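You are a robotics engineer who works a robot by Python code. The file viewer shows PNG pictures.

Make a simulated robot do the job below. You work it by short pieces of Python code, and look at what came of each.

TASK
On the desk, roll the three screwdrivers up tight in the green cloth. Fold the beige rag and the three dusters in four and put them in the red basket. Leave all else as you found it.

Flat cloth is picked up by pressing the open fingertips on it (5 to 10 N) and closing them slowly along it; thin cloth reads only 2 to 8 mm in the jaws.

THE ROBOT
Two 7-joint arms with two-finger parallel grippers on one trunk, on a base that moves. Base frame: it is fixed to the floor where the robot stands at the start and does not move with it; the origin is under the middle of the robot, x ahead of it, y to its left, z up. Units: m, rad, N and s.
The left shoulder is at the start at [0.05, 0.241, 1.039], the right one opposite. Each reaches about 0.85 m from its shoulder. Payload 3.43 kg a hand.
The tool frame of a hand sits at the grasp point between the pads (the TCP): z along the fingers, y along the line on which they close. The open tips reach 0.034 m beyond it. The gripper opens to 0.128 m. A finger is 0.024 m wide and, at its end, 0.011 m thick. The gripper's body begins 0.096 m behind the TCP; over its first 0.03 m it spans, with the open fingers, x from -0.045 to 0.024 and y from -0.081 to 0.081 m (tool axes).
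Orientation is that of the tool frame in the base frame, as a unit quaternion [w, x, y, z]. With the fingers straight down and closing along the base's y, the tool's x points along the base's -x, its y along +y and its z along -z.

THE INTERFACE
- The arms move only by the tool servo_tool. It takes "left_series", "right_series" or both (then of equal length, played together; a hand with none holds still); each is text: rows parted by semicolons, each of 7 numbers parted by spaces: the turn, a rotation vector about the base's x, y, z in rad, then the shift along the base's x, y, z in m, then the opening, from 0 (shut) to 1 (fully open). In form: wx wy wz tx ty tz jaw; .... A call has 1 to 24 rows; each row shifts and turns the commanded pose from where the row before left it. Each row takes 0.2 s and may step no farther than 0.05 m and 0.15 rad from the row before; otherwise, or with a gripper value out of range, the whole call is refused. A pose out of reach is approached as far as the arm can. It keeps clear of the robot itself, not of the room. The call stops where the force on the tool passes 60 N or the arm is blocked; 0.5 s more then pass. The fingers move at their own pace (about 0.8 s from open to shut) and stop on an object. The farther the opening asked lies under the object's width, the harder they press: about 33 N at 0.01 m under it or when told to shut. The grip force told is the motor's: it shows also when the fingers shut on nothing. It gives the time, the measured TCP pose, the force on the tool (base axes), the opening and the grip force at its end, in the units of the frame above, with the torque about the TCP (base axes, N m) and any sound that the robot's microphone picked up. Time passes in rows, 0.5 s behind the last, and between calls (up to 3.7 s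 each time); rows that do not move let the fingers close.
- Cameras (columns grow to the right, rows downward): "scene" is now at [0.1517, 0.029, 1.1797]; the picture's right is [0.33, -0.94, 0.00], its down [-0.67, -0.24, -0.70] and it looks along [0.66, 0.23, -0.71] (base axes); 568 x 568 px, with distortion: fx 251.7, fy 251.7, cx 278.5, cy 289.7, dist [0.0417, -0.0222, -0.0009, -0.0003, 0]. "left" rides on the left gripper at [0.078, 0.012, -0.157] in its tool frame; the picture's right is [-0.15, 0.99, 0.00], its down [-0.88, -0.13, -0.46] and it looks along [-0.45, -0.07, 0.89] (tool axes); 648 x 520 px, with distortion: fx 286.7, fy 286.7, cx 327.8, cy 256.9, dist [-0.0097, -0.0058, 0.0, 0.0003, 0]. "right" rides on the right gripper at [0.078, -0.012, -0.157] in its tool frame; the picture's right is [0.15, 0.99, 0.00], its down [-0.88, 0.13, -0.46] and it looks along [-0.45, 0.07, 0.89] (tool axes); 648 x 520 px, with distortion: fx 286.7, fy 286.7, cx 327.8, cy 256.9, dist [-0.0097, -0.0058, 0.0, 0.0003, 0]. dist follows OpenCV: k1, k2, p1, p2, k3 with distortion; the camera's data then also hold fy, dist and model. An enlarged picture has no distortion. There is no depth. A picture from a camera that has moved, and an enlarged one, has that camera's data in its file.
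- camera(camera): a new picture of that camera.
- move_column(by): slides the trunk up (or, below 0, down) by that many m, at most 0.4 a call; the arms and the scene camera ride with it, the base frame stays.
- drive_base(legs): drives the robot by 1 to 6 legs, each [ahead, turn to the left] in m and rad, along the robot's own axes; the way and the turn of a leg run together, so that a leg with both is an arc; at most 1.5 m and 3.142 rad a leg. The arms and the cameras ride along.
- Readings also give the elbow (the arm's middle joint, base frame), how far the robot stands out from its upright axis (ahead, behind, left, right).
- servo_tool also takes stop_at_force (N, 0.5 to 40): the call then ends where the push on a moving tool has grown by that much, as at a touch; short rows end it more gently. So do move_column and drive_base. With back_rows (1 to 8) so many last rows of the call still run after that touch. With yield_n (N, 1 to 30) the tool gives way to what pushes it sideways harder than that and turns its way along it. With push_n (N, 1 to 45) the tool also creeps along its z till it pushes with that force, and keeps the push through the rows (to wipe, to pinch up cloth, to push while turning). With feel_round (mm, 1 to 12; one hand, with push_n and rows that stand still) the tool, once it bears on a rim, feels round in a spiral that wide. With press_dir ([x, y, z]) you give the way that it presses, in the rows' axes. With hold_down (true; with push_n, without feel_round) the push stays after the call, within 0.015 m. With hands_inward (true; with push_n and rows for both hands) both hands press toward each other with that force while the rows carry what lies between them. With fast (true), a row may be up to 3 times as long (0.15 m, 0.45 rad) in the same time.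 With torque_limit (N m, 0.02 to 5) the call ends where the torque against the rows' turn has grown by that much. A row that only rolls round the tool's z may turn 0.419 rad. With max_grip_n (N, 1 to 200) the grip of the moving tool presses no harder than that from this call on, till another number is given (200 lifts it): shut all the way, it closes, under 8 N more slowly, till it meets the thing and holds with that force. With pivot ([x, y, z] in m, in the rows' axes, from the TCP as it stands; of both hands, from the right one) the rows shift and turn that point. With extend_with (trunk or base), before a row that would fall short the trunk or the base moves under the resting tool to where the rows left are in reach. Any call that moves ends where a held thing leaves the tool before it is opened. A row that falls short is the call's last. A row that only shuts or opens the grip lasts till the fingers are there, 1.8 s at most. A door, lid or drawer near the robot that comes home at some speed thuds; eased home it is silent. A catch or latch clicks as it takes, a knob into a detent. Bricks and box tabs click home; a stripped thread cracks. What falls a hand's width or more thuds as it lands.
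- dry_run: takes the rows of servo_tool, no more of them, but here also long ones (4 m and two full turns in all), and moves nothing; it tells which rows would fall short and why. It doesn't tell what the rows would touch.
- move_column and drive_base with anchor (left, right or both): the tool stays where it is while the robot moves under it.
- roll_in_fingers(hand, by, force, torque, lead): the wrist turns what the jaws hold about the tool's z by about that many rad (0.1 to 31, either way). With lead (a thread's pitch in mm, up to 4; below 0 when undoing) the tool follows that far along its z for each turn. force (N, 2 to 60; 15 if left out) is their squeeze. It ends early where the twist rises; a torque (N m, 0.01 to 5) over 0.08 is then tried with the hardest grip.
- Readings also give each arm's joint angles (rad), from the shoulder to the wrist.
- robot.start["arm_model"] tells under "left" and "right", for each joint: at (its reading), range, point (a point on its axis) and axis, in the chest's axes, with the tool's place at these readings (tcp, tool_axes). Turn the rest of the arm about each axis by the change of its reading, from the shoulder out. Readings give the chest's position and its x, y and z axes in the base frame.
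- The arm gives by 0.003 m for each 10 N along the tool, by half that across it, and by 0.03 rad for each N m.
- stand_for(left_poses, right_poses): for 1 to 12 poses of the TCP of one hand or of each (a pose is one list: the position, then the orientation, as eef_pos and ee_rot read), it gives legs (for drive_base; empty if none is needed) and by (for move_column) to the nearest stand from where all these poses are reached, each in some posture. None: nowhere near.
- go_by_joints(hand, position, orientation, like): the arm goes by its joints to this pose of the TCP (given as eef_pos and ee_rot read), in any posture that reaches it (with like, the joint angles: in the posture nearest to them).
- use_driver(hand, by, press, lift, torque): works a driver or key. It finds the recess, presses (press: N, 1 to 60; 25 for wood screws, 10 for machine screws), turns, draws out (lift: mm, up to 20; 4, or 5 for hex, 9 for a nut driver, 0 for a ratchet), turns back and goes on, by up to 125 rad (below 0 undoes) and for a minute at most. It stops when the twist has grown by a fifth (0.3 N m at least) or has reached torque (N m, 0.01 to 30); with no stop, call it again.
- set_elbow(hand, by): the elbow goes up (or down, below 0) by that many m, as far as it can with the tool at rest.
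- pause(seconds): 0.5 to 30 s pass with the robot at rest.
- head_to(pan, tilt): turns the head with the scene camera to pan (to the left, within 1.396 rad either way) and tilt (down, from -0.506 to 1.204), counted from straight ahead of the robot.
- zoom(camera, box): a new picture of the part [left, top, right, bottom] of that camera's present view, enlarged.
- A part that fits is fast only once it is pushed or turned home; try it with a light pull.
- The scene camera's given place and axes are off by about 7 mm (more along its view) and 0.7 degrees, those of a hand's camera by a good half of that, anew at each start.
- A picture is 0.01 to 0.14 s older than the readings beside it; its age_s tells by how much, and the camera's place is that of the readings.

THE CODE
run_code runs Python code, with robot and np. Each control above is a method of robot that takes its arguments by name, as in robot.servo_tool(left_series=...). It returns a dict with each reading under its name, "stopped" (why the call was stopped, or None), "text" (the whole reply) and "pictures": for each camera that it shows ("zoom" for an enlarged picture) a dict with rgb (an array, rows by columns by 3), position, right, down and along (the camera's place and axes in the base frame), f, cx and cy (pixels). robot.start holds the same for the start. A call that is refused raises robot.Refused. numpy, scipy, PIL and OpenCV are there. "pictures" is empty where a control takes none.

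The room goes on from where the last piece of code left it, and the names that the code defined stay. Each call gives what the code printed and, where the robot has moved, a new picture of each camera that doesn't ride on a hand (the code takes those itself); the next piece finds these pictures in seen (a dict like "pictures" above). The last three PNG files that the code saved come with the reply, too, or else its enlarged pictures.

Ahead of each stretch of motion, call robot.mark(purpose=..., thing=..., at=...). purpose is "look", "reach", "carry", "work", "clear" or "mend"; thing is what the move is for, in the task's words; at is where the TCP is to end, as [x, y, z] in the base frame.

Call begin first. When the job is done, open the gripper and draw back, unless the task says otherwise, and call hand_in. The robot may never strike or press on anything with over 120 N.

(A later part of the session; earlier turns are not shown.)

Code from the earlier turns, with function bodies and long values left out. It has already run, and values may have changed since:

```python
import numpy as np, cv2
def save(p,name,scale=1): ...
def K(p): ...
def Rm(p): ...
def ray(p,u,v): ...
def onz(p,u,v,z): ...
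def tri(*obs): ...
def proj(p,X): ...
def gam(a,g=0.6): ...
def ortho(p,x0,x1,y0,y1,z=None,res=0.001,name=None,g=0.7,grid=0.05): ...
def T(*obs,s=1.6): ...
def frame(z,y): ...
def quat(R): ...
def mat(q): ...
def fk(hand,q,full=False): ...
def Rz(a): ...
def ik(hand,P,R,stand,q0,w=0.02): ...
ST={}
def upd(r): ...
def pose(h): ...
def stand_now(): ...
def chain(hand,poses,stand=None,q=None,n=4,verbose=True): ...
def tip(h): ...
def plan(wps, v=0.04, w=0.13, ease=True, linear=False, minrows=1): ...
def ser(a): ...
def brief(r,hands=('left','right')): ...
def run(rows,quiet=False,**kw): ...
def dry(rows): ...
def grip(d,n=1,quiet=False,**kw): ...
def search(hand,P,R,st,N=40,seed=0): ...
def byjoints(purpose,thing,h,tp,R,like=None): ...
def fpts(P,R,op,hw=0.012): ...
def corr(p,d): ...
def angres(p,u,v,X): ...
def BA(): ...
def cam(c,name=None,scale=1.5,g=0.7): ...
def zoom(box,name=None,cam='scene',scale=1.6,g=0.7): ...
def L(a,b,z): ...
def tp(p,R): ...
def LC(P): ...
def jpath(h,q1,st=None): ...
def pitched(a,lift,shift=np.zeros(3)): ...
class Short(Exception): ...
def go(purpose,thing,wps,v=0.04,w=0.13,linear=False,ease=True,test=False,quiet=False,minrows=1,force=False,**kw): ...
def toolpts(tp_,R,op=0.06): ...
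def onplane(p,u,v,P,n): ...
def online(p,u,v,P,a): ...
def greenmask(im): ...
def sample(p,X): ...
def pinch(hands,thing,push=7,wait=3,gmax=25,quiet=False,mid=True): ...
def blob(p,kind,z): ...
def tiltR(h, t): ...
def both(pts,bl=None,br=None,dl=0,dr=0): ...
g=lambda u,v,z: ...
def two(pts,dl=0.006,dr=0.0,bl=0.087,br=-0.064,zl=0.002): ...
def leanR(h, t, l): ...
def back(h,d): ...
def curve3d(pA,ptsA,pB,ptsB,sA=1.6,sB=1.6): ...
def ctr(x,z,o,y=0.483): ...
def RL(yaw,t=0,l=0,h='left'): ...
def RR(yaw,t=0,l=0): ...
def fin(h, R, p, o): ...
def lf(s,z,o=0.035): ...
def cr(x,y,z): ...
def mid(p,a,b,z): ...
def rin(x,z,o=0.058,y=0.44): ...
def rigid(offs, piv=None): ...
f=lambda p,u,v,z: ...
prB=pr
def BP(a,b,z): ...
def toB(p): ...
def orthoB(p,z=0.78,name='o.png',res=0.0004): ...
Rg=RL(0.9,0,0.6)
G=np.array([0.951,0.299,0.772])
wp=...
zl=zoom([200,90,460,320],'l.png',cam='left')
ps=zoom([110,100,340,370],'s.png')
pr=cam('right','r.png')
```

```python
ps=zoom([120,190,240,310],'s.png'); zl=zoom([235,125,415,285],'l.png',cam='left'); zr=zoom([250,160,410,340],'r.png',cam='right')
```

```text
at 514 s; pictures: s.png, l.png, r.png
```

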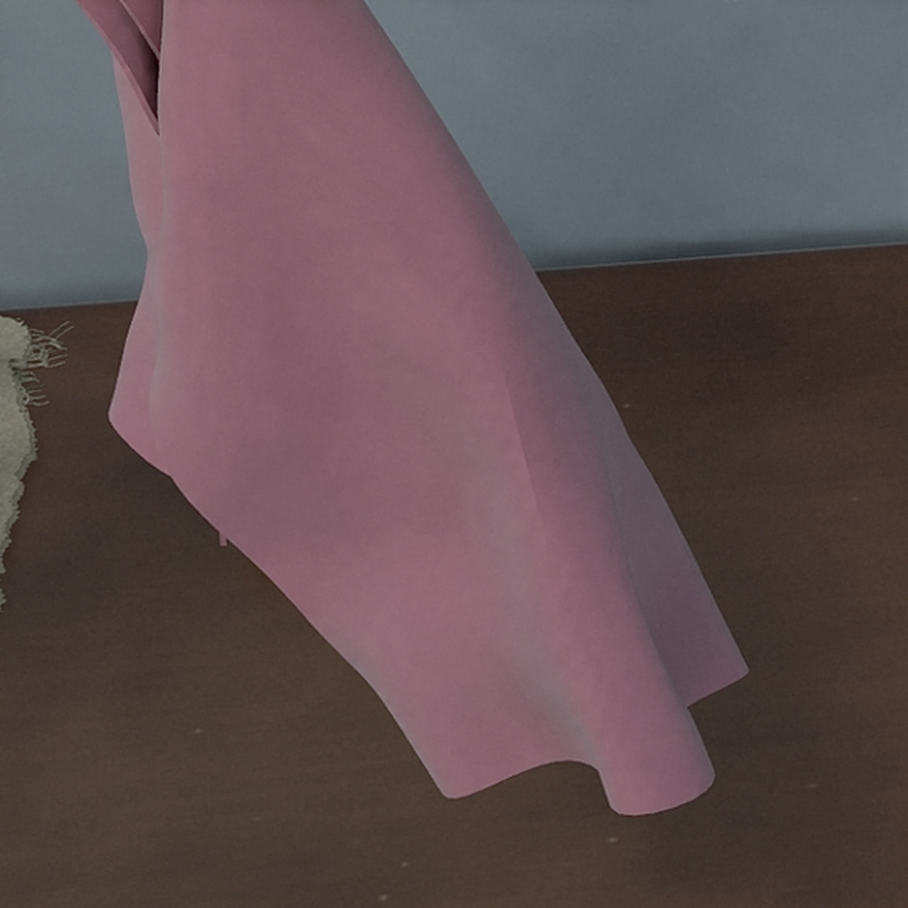

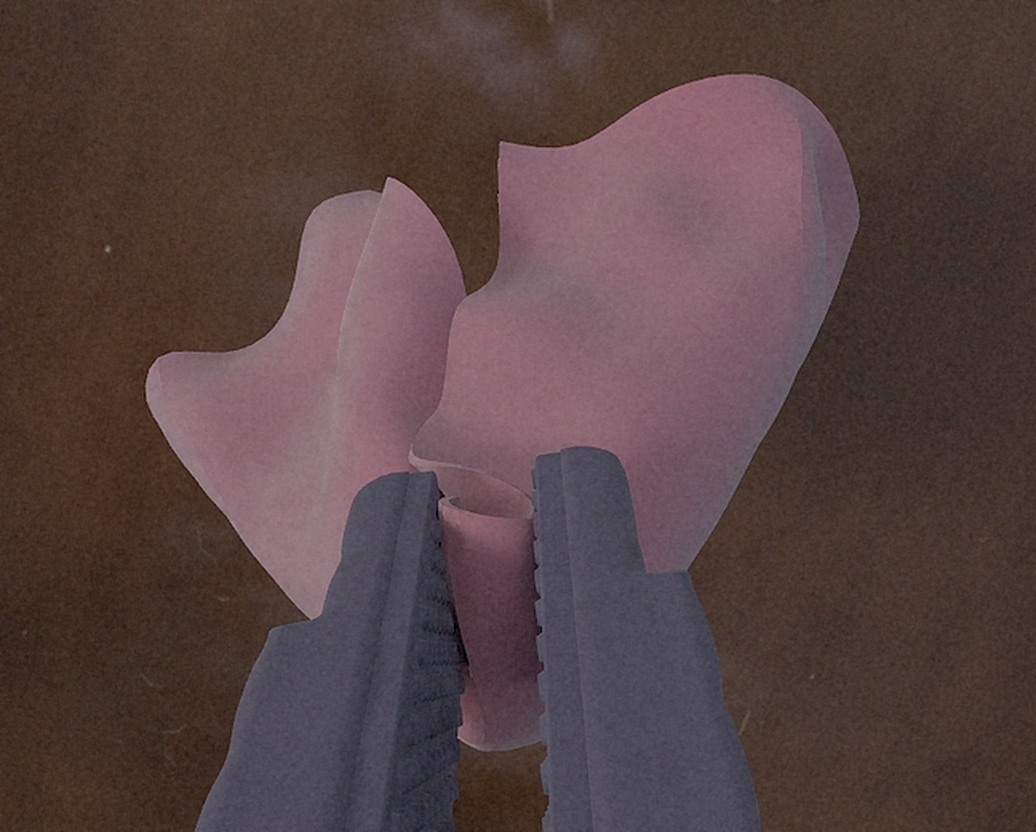

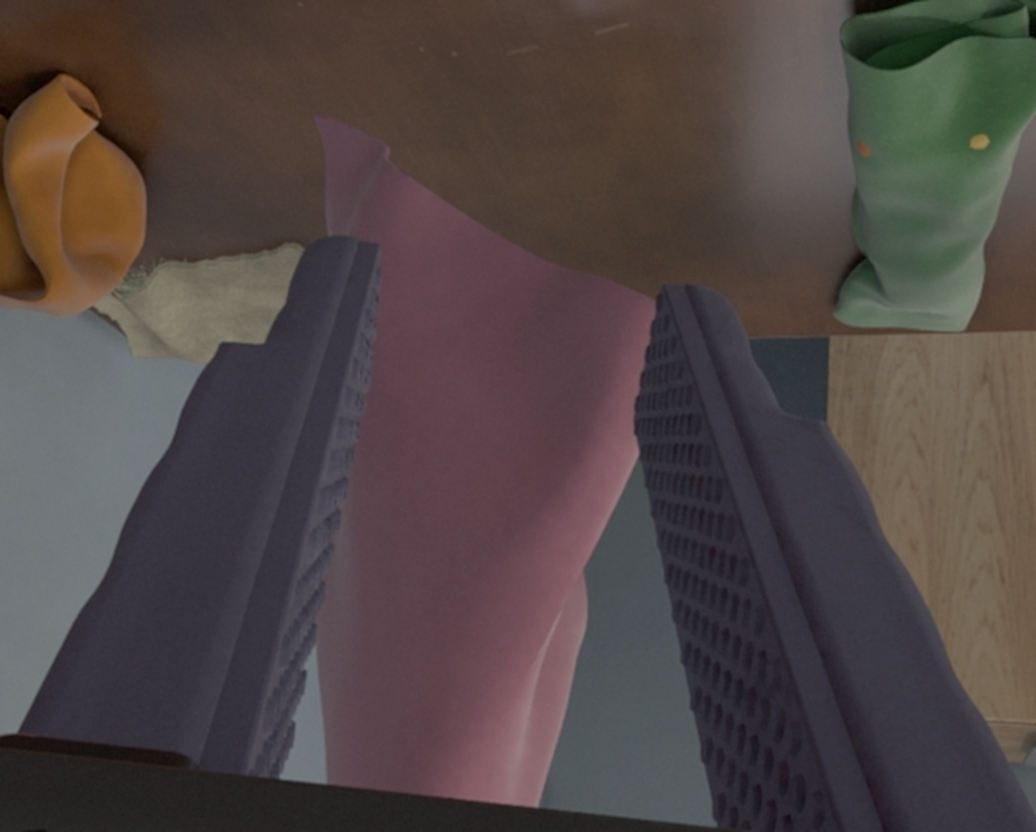

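```python
print('a',T((ps,108,412),(zl,388,178)))
print('b',T((ps,223,545),(zl,500,142)))
print('c',T((ps,748,672),(zr,316,115)),T((ps,748,672),(zr,388,150)))
print('d',T((ps,450,797),(zl,340,195)))
print('e',T((ps,665,810),(zl,150,375)))
print(tip('left'))
```

```text
a (array([0.6789, 0.3399, 1.0334]), [0.0004, 0.0004])
b (array([0.6982, 0.3444, 0.9799]), [0.0002, 0.0002])
c (array([0.7615, 0.2562, 0.8729]), [0.0033, 0.0033]) (array([0.7369, 0.2491, 0.8931]), [0.0009, 0.0009])
d (array([0.672 , 0.3062, 0.9228]), [0.0005, 0.0005])
e (array([0.6472, 0.2495, 0.945 ]), [0.0021, 0.0021])
[0.7098 0.32   1.1197]
at 514 s; pictures: none, as the robot has not moved
```

```python
r=go('work','pink duster',{'left':[([0.71,0.31,1.085],RL(2.4,0,0.0),None)]},w=0.14)
ps=zoom([120,150,270,330],'s.png'); zl=zoom([225,115,425,295],'l.png',cam='left'); zr=zoom([240,150,430,340],'r.png',cam='right')
```

```text
left tip [0.7098 0.3099 1.0853] z [ 0.  0. -1.] y [-0.74  0.67  0.  ] F [-0.8, 0.6, 1.0] open 0.0126 grip 13.2 q [ 2.21  0.44 -1.84  1.35  2.12 -1.73  1.65] elb [0.495, 0.512, 1.299]
t 516.9 stopped None chest z 1.1311 ["left joints allow a turn about the tool's z of: [4.712, -1.571]", 'stops so far: 2']
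at 518 s; pictures: scene, s.png, l.png, r.png
```

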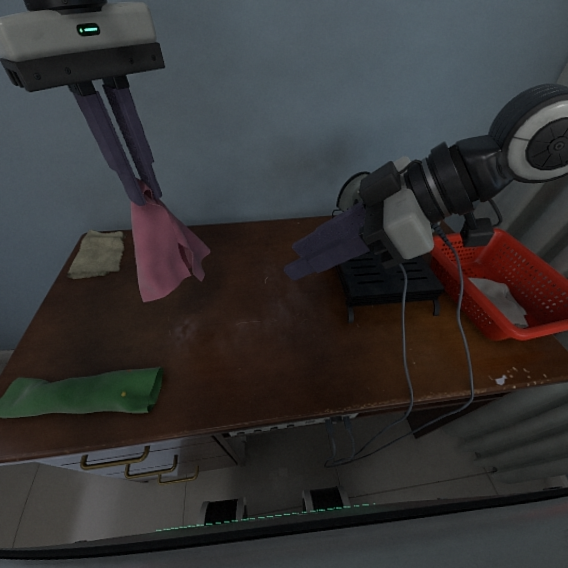

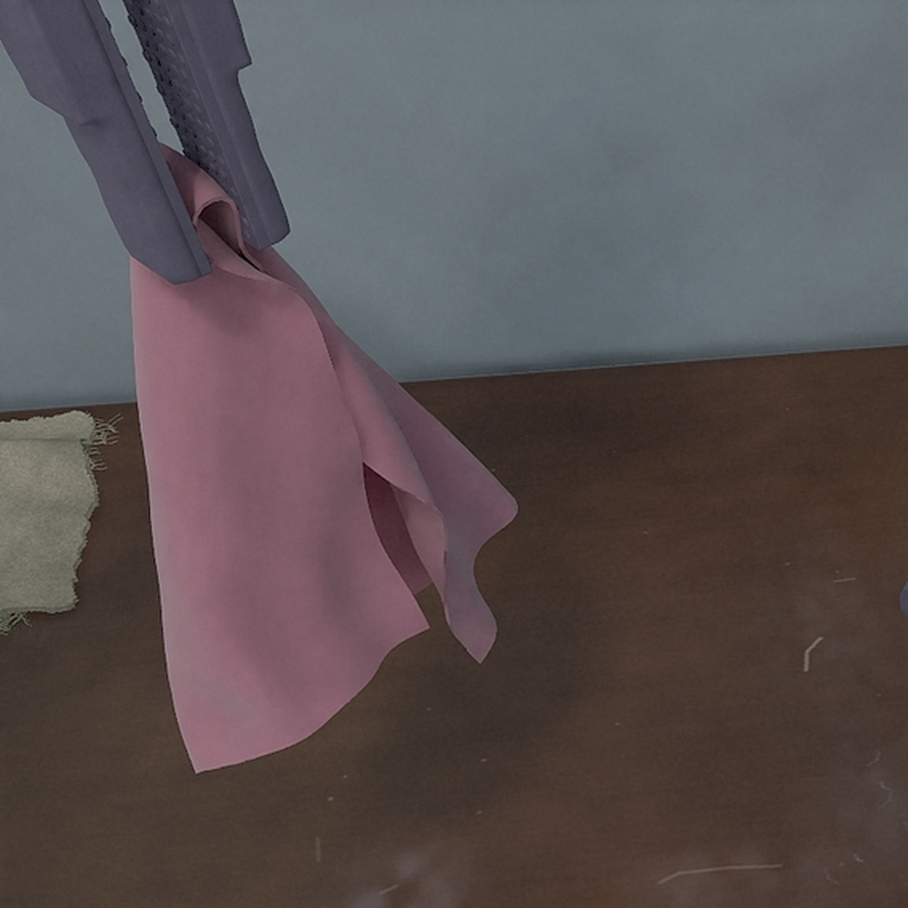

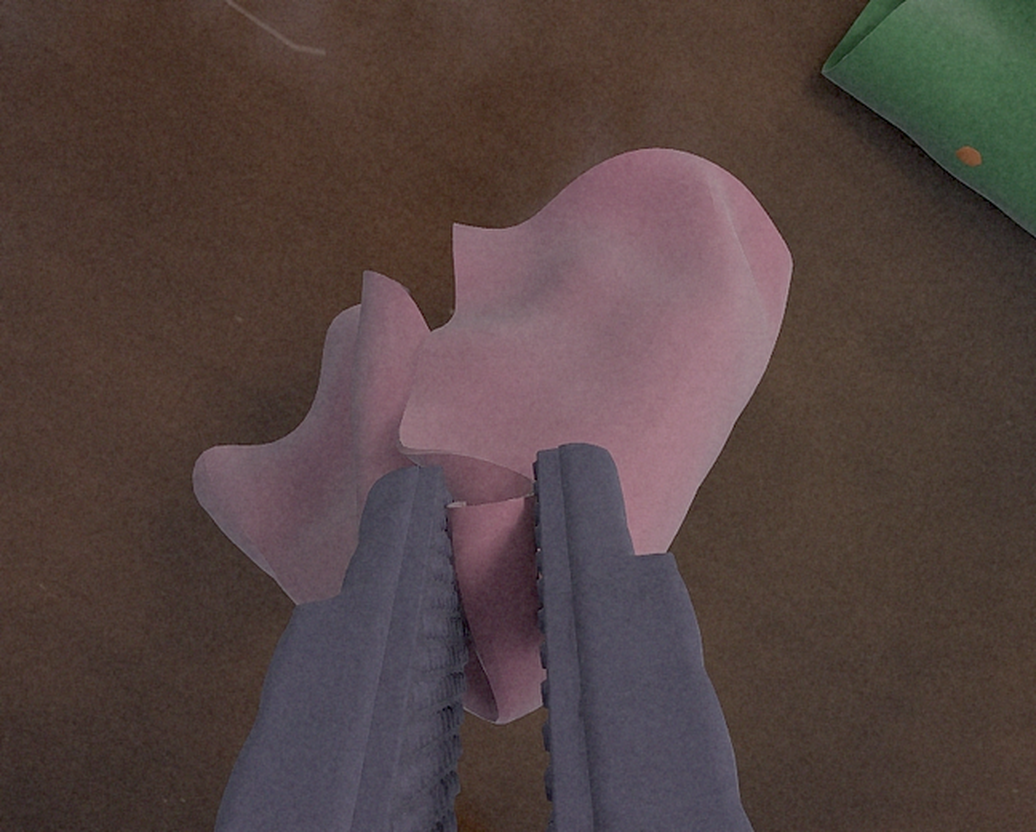

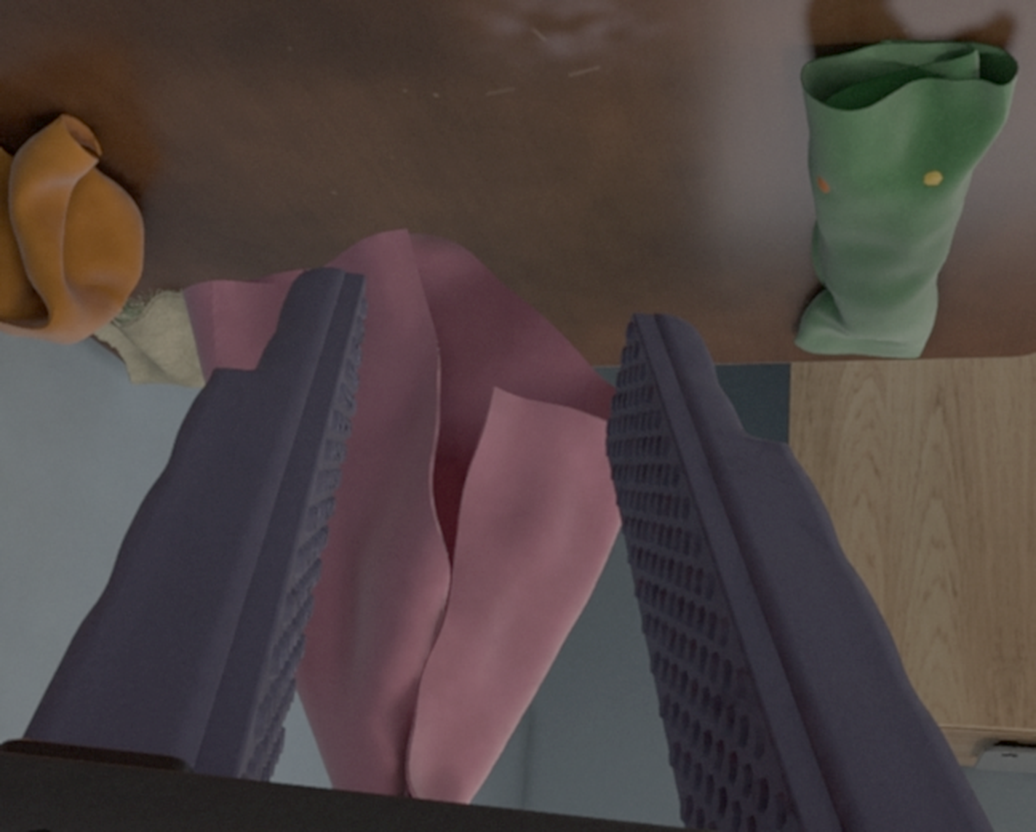

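```python
def c3(pA,ptsA,pB,ptsB,rng=(0.25,0.9)):
    # points of a curve in picture A, matched to the same curve in picture B (zoom-file pixels)
    B=np.array(ptsB,float)/1.6; t=np.linspace(0,len(B)-1,300); Bi=np.stack([np.interp(t,np.arange(len(B)),B[:,k_]) for k_ in (0,1)],1)
    out=[]
    for u,v in ptsA:
        o,w=ray(pA,u/1.6,v/1.6); X=o+np.arange(*rng,0.0005)[:,None]*w; uv=proj(pB,X)
        d=np.linalg.norm(uv[:,None]-Bi[None],axis=2).min(1); i=d.argmin(); out.append(X[i]); print('  ',X[i].round(4),round(d[i],1))
    return np.array(out)
b_=T((ps,429,628),(zr,497,388),(zl,453,223)); print('b',b_)
print('P1?',T((ps,482,662),(zr,408,230)))
print('vertical edge'); e1=c3(ps,[(410,595),(390,565),(372,520),(363,470),(345,400)],zr,[(497,388),(485,430),(468,475),(460,530),(450,580),(435,640),(415,700),(408,790)])
print('lower edge'); e2=c3(ps,[(405,640),(385,655),(360,695),(305,740)],zl,[(453,223),(490,228),(530,218),(570,180),(620,153),(680,150),(740,185),(790,255)])
print('other wing edge'); e3=c3(zr,[(408,230),(425,290),(440,355),(433,470),(448,560)],ps,[(482,662),(455,635),(443,600),(445,555),(440,520),(425,500),(365,463)],rng=(0.2,0.6))
```

```text
b (array([0.6997, 0.2862, 0.9443]), [0.0012, 0.001, 0.0003])
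P1? (array([0.7363, 0.2872, 0.8869]), [0.0007, 0.0007])
vertical edge
   [0.7032 0.2903 0.9586] 0.3
   [0.7073 0.2951 0.969 ] 0.2
   [0.7085 0.2958 0.9882] 0.2
   [0.7094 0.293  1.0083] 0.3
   [0.7134 0.2922 1.0322] 0.2
lower edge
   [0.6944 0.2938 0.9456] 0.3
   [0.6873 0.2991 0.9458] 0.3
   [0.6689 0.3033 0.9462] 0.3
   [0.6529 0.3187 0.9427] 0.5
other wing edge
   [0.7357 0.2869 0.8865] 2.2
   [0.7275 0.2881 0.9082] 0.0
   [0.7191 0.2864 0.9323] 0.3
   [0.7143 0.2773 0.9744] 0.1
   [0.707  0.2795 1.0017] 0.2
at 518 s; pictures: none, as the robot has not moved
```

```python
ps=zoom([180,235,225,290],'s.png'); zr2=zoom([255,170,345,250],'r.png',cam='right')
```

```text
at 519 s; pictures: s.png, r.png
```

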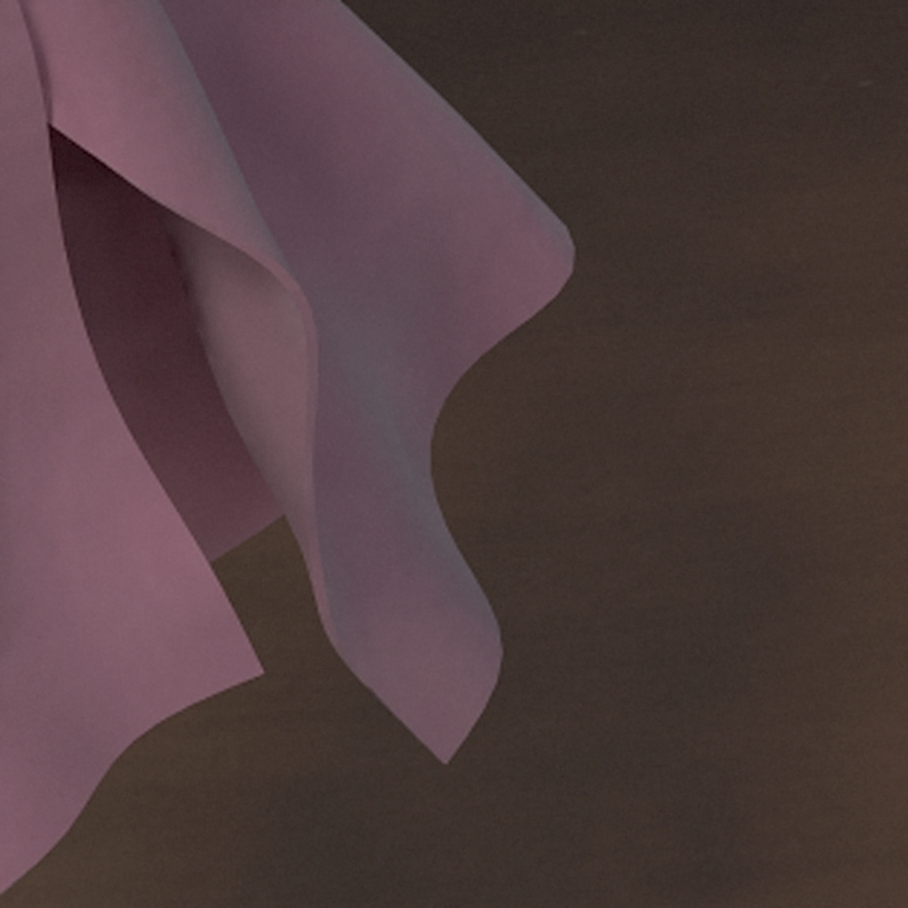

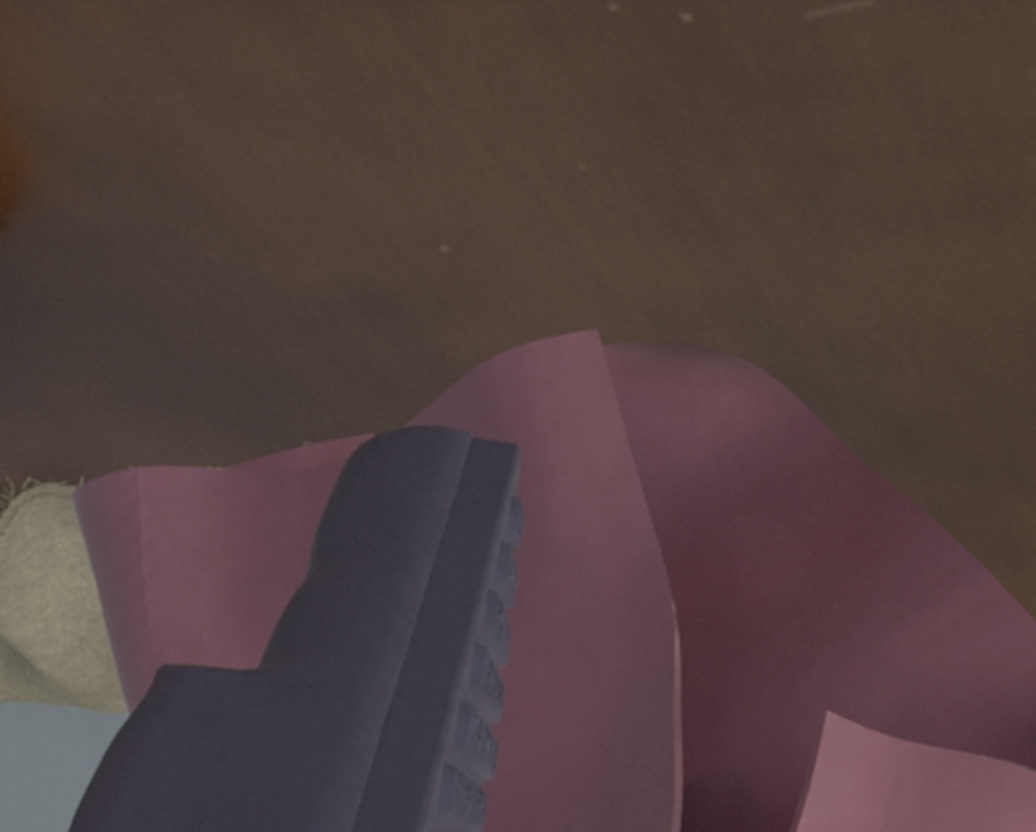

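```python
P1=T((ps,446,764),(zr2,597,331)); print(P1)
print('up edge'); e1=c3(ps,[(400,718),(360,677),(325,625),(310,520),(312,350)],zr2,[(597,331),(620,420),(650,520),(675,610),(678,720),(676,830)])
print('lower edge'); e2=c3(ps,[(475,720),(500,665),(490,610),(455,545),(432,460),(470,370),(560,290)],zr2,[(597,331),(550,338),(500,355),(450,390),(410,425),(370,437),(300,448),(220,468),(135,468),(80,488)])
```

```text
(array([0.7392, 0.2864, 0.8856]), [0.0, 0.0])
up edge
   [0.7345 0.2882 0.899 ] 0.5
   [0.7297 0.2892 0.9113] 0.1
   [0.724  0.2887 0.9259] 0.3
   [0.7195 0.2844 0.947 ] 0.5
   [0.722  0.279  0.9696] 40.6
lower edge
   [0.7437 0.2829 0.8885] 0.2
   [0.7492 0.2798 0.8926] 0.4
   [0.7556 0.2813 0.8959] 0.3
   [0.7638 0.2862 0.8993] 0.5
   [0.7778 0.291  0.9008] 0.3
   [0.789  0.2868 0.906 ] 0.4
   [0.7959 0.2748 0.9131] 0.7
at 519 s; pictures: none, as the robot has not moved
```

```python
def hd(az): return np.array([np.cos(az),np.sin(az),0])
def RRh(az,l): return RR(az-np.pi/2,0,l)      # right hand, fingers heading az, lean l from upright
def RLh(az,l): return RL(az+np.pi/2,0,l)      # left hand likewise
wp={'left':[([0.73,0.335,1.125],RL(1.95,0,0.0),None)],
    'right':[([0.675,0.245,1.012],RRh(1.25,1.25),0.026)]}
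if go('reach','pink duster',wp,test=True): r=go('reach','pink duster',wp,v=0.03)
ps=zoom([130,160,240,290],'s.png'); zl=zoom([225,115,425,295],'l.png',cam='left'); zr=zoom([250,150,420,320],'r.png',cam='right')
```

```text
6 rows every row is in reach
left tip [0.7301 0.3355 1.1244] z [-0.01 -0.   -1.  ] y [-0.37  0.93 -0.  ] F [-0.3, 2.0, -1.0] open 0.0126 grip 12.8 q [ 2.2   0.41 -1.78  1.14  2.08 -1.86  1.06] elb [0.5, 0.502, 1.3]
right tip [0.6754 0.2454 1.0114] z [ 0.29  0.9  -0.32] y [-0.95  0.31  0.  ] F [2.5, -0.4, -0.3] open 0.027 grip 0.1 q [ 1.52  0.79 -1.63  2.17  0.89 -0.32  0.63] elb [0.538, -0.293, 1.117]
t 520.6 stopped None chest z 1.1307 ["left joints allow a turn about the tool's z of: [4.014, -2.269]", "right joints allow a turn about the tool's z of: [3.491, -5.934]", 'stops so far: 2']
at 521 s; pictures: scene, s.png, l.png, r.png
```

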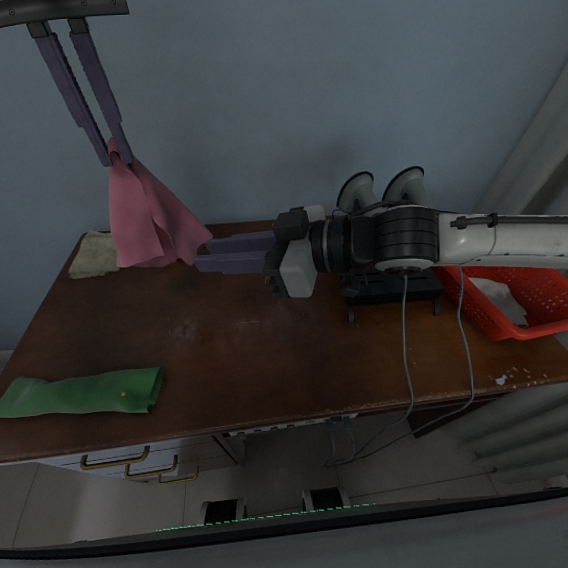

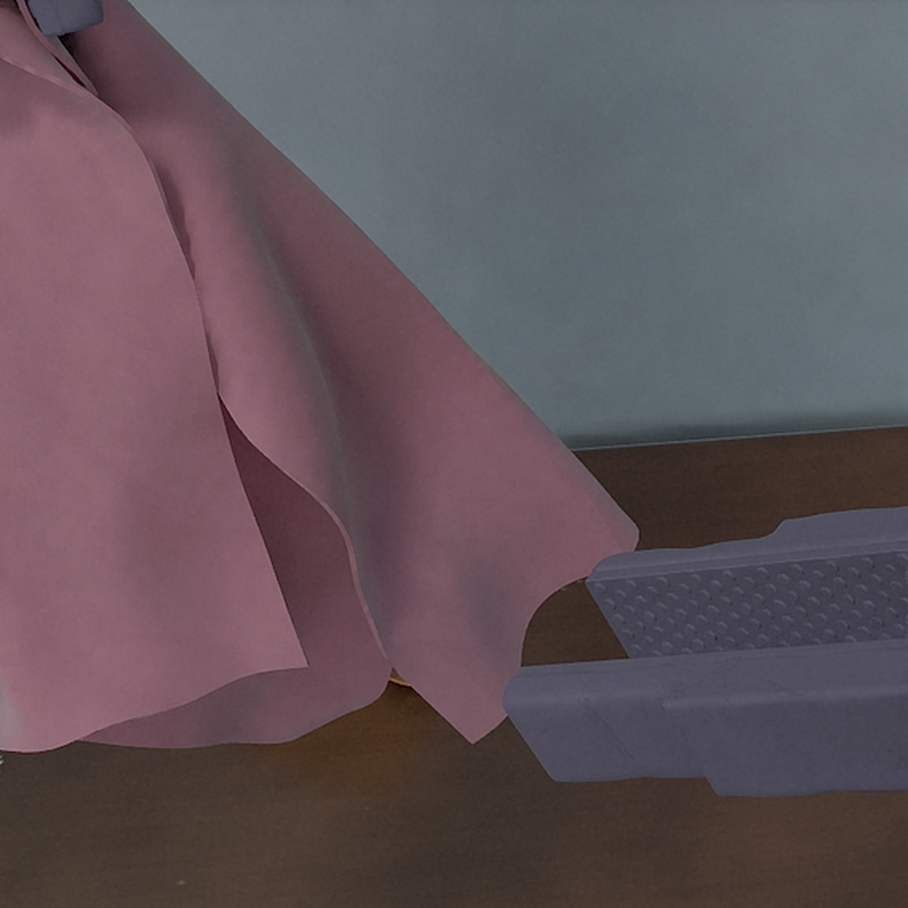

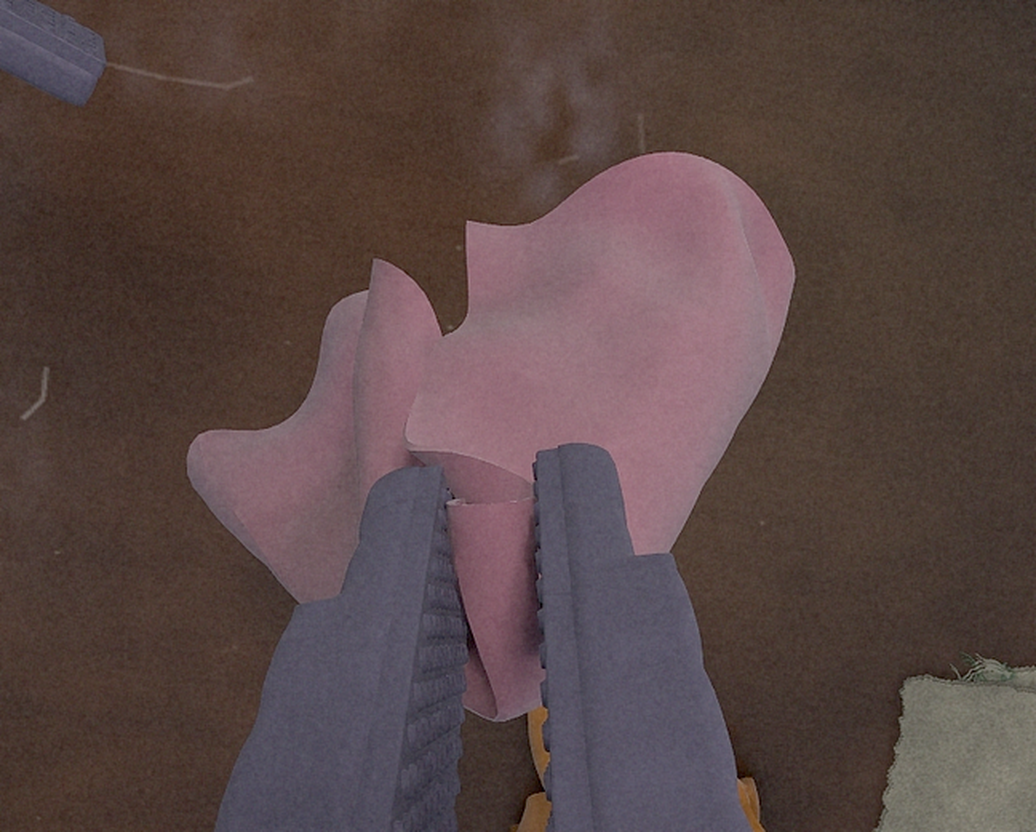

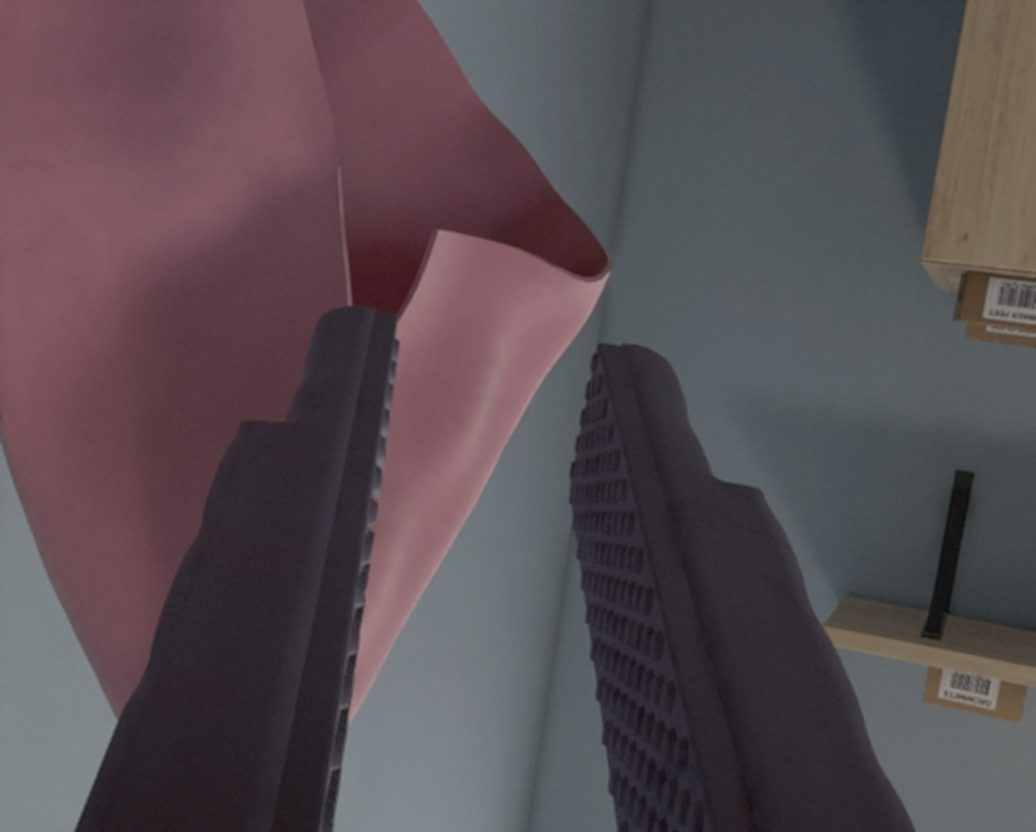

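```python
b_=T((ps,307,666),(zr,438,231),(zl,467,221)); print('b',b_)
print('vertical edge'); e1=c3(ps,[(295,632),(280,590),(265,545)],zl,[(467,221),(469,270),(467,315),(455,330),(440,338),(415,395),(405,435)])
print('lower edge'); e2=c3(ps,[(270,671),(235,679),(190,702),(130,720)],zr,[(438,231),(480,238),(520,250),(560,270),(590,280),(608,270)])
print('other'); e3=c3(ps,[(400,678),(378,645),(358,590),(347,540)],zr,[(303,0),(320,70),(335,140),(342,200),(348,280),(352,310)])
print(T((ps,340,518),(zl,373,259)))
```

```text
b (array([0.7084, 0.3206, 0.9836]), [0.0009, 0.0007, 0.0008])
vertical edge
   [0.7081 0.3206 0.9946] 0.2
   [0.7129 0.3223 1.0032] 0.3
   [0.7168 0.3233 1.0132] 0.3
lower edge
   [0.7081 0.3305 0.9827] 0.3
   [0.7056 0.3381 0.9826] 0.3
   [0.6964 0.3454 0.984 ] 0.2
   [0.6877 0.3554 0.9868] 0.2
other
   [0.7362 0.3143 0.9545] 0.2
   [0.7297 0.3133 0.9715] 0.3
   [0.723  0.3095 0.9946] 0.4
   [0.727  0.3093 1.0064] 24.0
(array([0.7139, 0.3024, 1.0227]), [0.0001, 0.0001])
at 521 s; pictures: none, as the robot has not moved
```

```python
wp={'right':[([0.690,0.294,0.996],RRh(1.25,1.33),0.026),([0.700,0.325,0.991],RRh(1.3,1.35),0.026),([0.7025,0.342,0.990],RRh(1.5,1.35),0.02)]}
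r=go('reach','pink duster',wp,v=[0.02,0.012,0.01])
ps=zoom([130,200,220,290],'s.png'); zr=zoom([250,130,420,300],'r.png',cam='right'); zl=zoom([225,115,425,295],'l.png',cam='left')
```

```text
right tip [0.7024 0.3417 0.991 ] z [ 0.07  0.97 -0.22] y [-1.    0.07 -0.  ] F [2.6, -0.7, -0.7] open 0.0211 grip 0.0 q [ 1.72  0.39 -2.02  1.69  0.87  0.26  0.74] elb [0.593, -0.183, 1.166]
t 523.3 stopped None chest z 1.1307 ["right joints allow a turn about the tool's z of: [2.618, -5.411]", 'stops so far: 2']
at 524 s; pictures: scene, s.png, r.png, l.png
```

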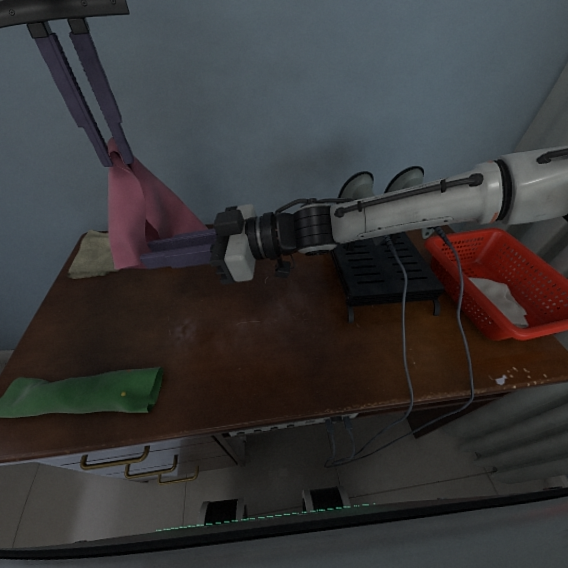

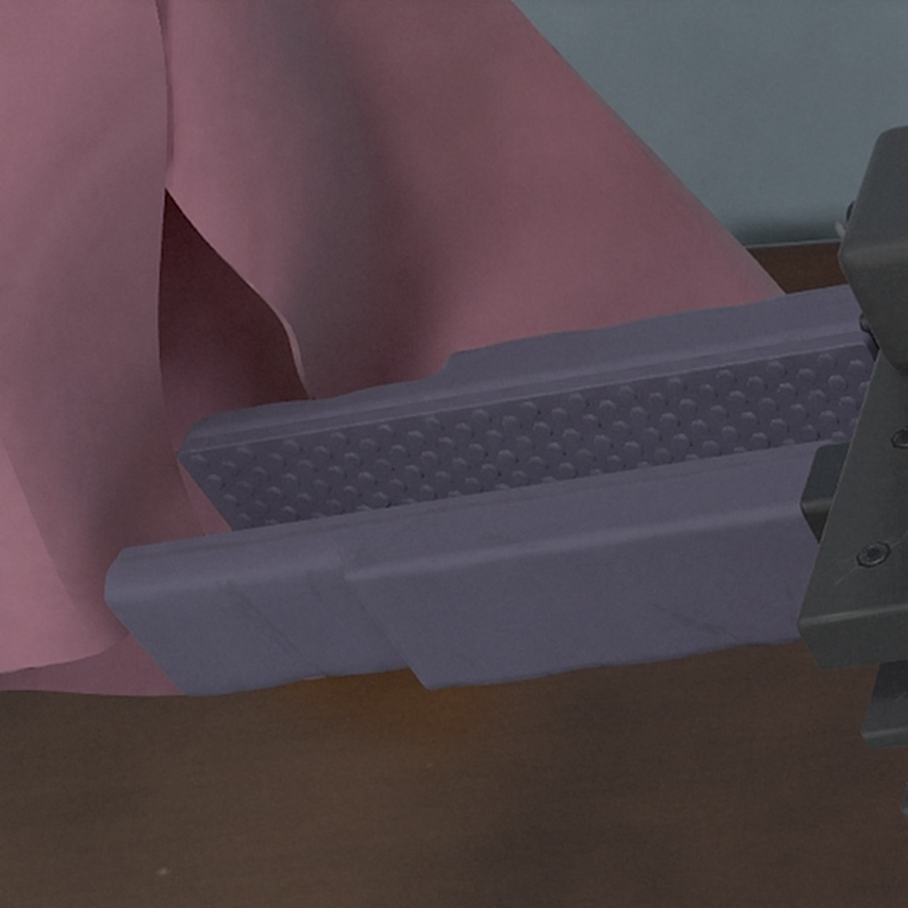

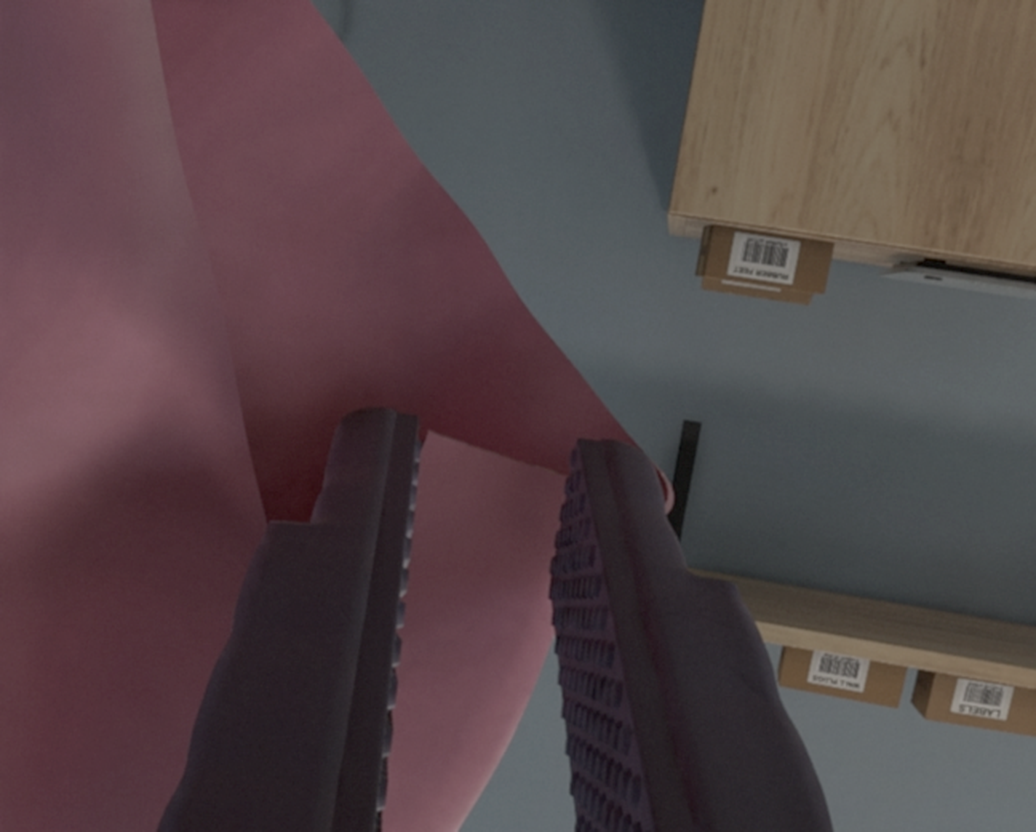

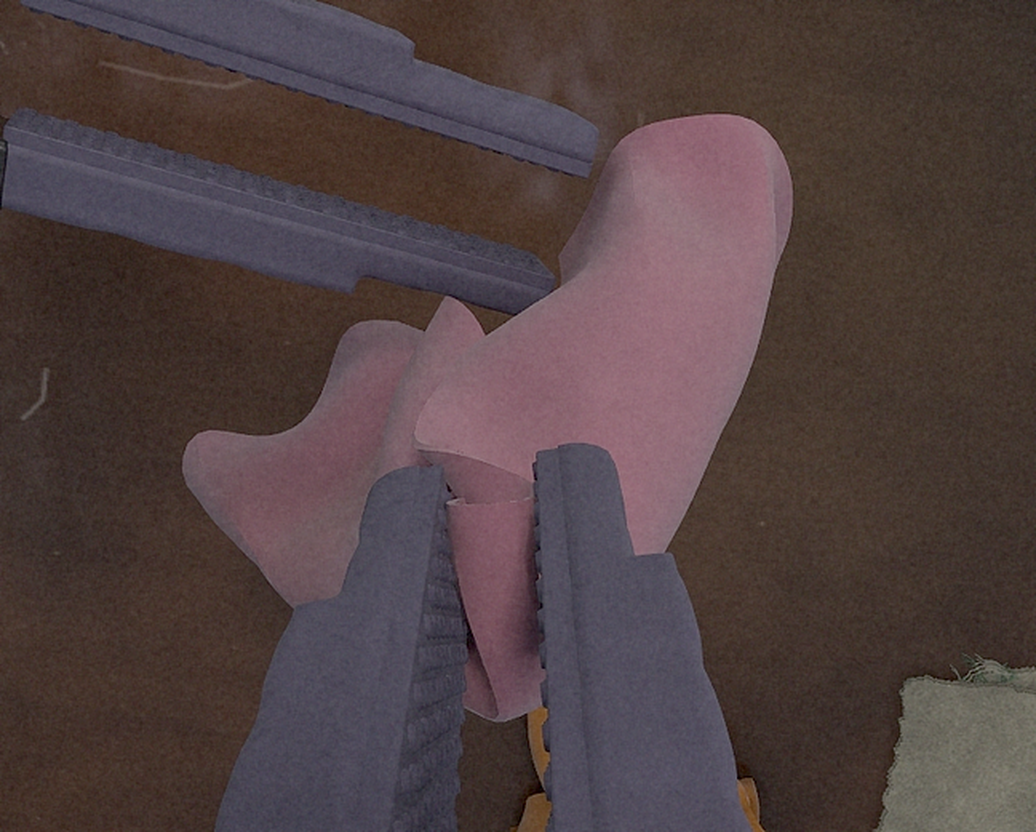

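```python
r=go('mend','pink duster',{'right':[([0.701,0.328,0.991],None,0.024),([0.707,0.316,0.991],RRh(1.55,1.35),0.03)]},v=0.012)
ps=zoom([130,200,220,290],'s.png'); zr=zoom([250,130,420,300],'r.png',cam='right'); zl=zoom([225,115,425,295],'l.png',cam='left')
```

```text
right tip [0.7065 0.3159 0.9909] z [ 0.02  0.98 -0.21] y [-1.    0.02  0.  ] F [2.5, 0.7, -1.3] open 0.0299 grip 0.0 q [ 1.8   0.41 -2.14  1.66  0.81  0.42  0.83] elb [0.587, -0.19, 1.186]
t 525.0 stopped None chest z 1.1307 ["right joints allow a turn about the tool's z of: [2.443, -5.411]", 'stops so far: 2']
at 526 s; pictures: scene, s.png, r.png, l.png
```

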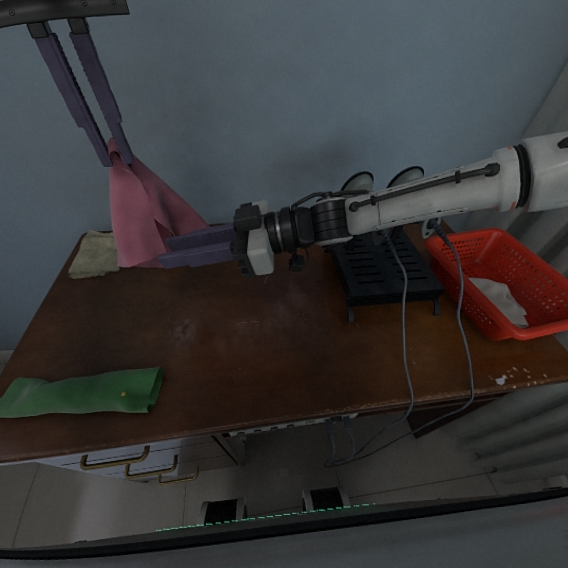

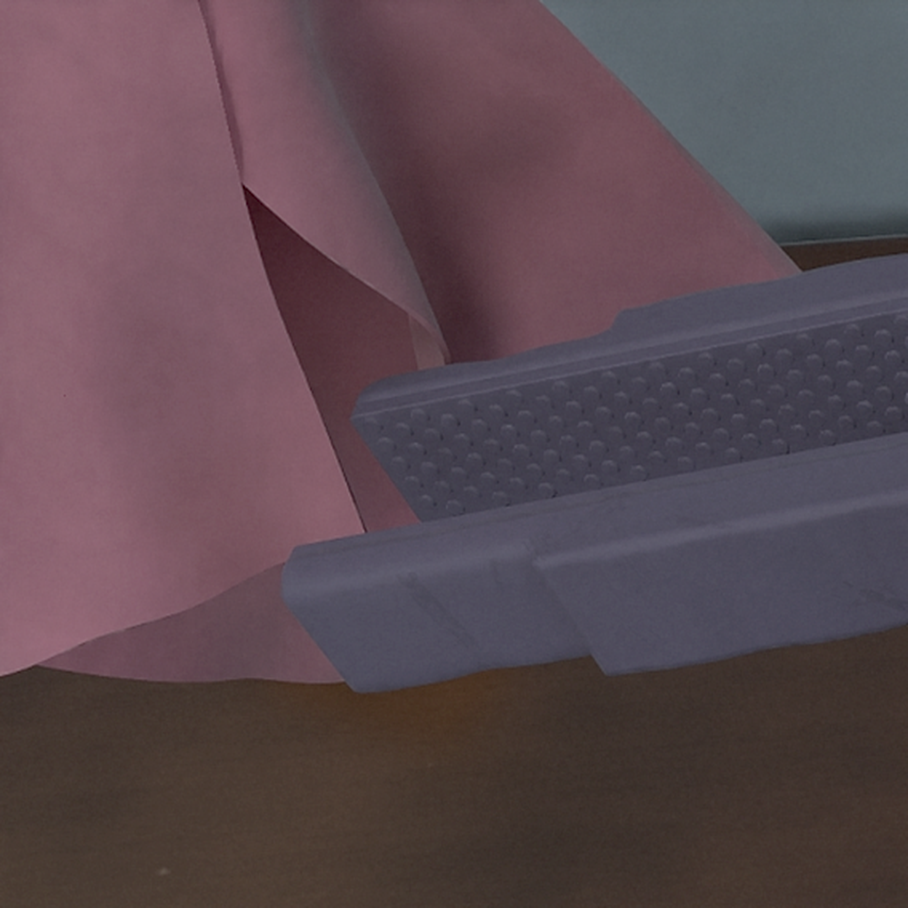

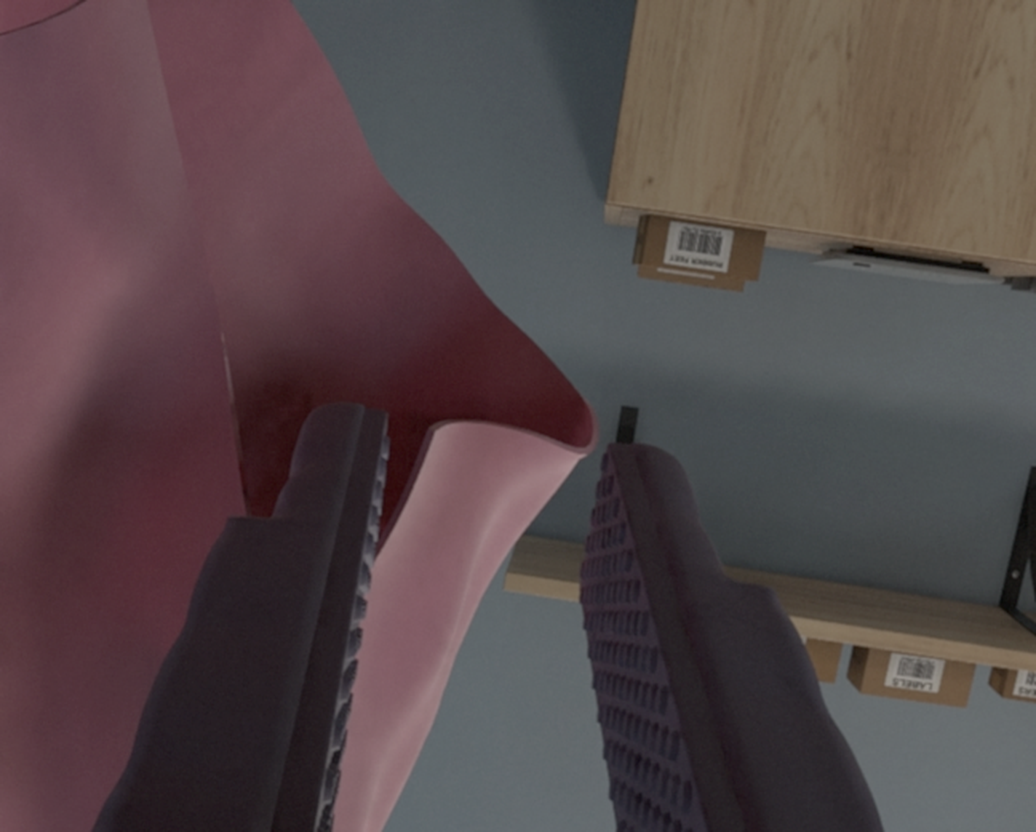

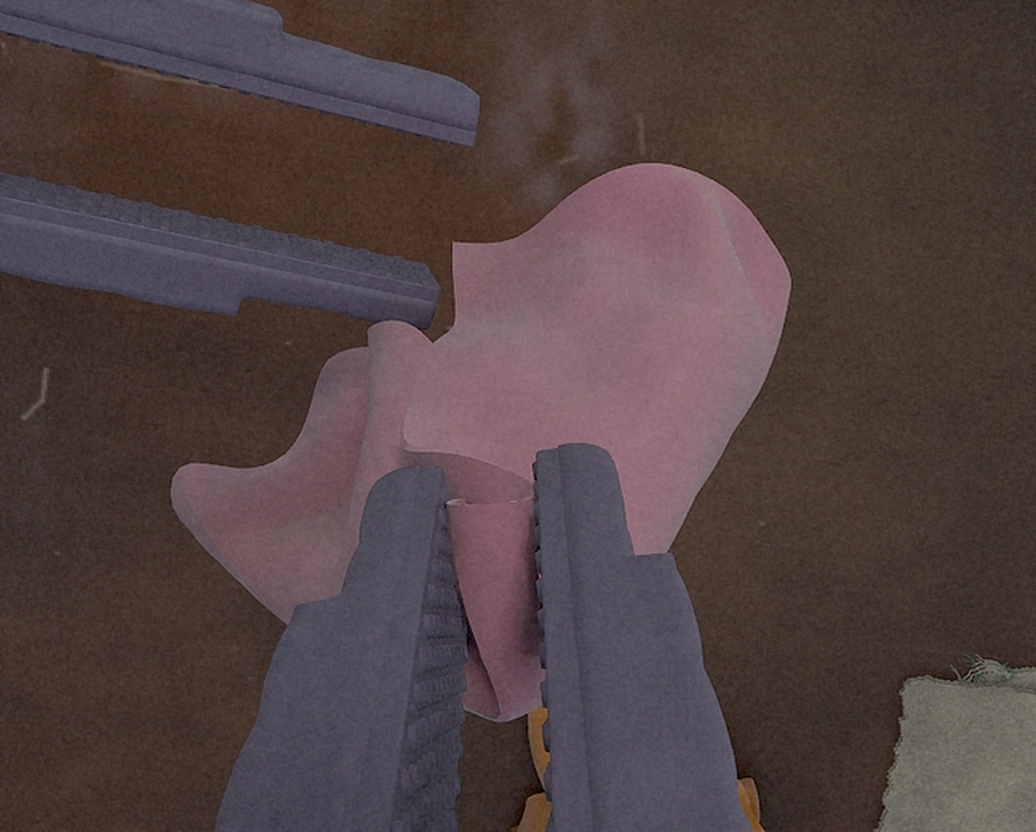

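```python
b_=T((zr,430,428),(zl,453,242)); print('b',b_)
e1=c3(ps,[(365,532),(350,492),(335,452),(320,412),(300,365)],zr,[(430,428),(410,480),(395,520),(378,550),(350,620)])
e2=c3(ps,[(285,561),(240,575),(200,600),(140,622)],zr,[(430,428),(450,421),(500,422),(540,435),(575,452),(592,445)])
```

```text
b (array([0.7145, 0.3177, 0.9815]), [0.0008, 0.0008])
   [0.7156 0.32   0.9836] 0.7
   [0.7176 0.3207 0.9905] 0.9
   [0.7192 0.3211 0.9978] 0.6
   [0.7213 0.3218 1.0043] 0.8
   [0.7234 0.3229 1.0122] 0.4
   [0.711  0.3327 0.9815] 0.2
   [0.7075 0.3391 0.9818] 0.1
   [0.7009 0.3435 0.9824] 0.1
   [0.6931 0.3498 0.985 ] 0.3
at 526 s; pictures: none, as the robot has not moved
```

```python
r=go('reach','pink duster',{'right':[([0.7115,0.318,0.9865],None,0.032),([0.711,0.331,0.986],None,0.032),([0.710,0.342,0.986],RRh(1.62,1.35),0.03)]},v=0.008)
ps=zoom([130,200,220,290],'s.png'); zr=zoom([250,130,420,300],'r.png',cam='right'); zl=zoom([225,115,425,295],'l.png',cam='left')
```

```text
right tip [0.7108 0.3419 0.9857] z [-0.04  0.97 -0.22] y [-1.   -0.05 -0.  ] F [2.9, -1.2, -1.3] open 0.0299 grip 0.0 q [ 1.8   0.28 -2.18  1.52  0.77  0.52  0.91] elb [0.596, -0.153, 1.189]
t 527.5 stopped None chest z 1.1307 ["right joints allow a turn about the tool's z of: [2.269, -5.236]", 'stops so far: 2']
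at 528 s; pictures: scene, s.png, r.png, l.png
```

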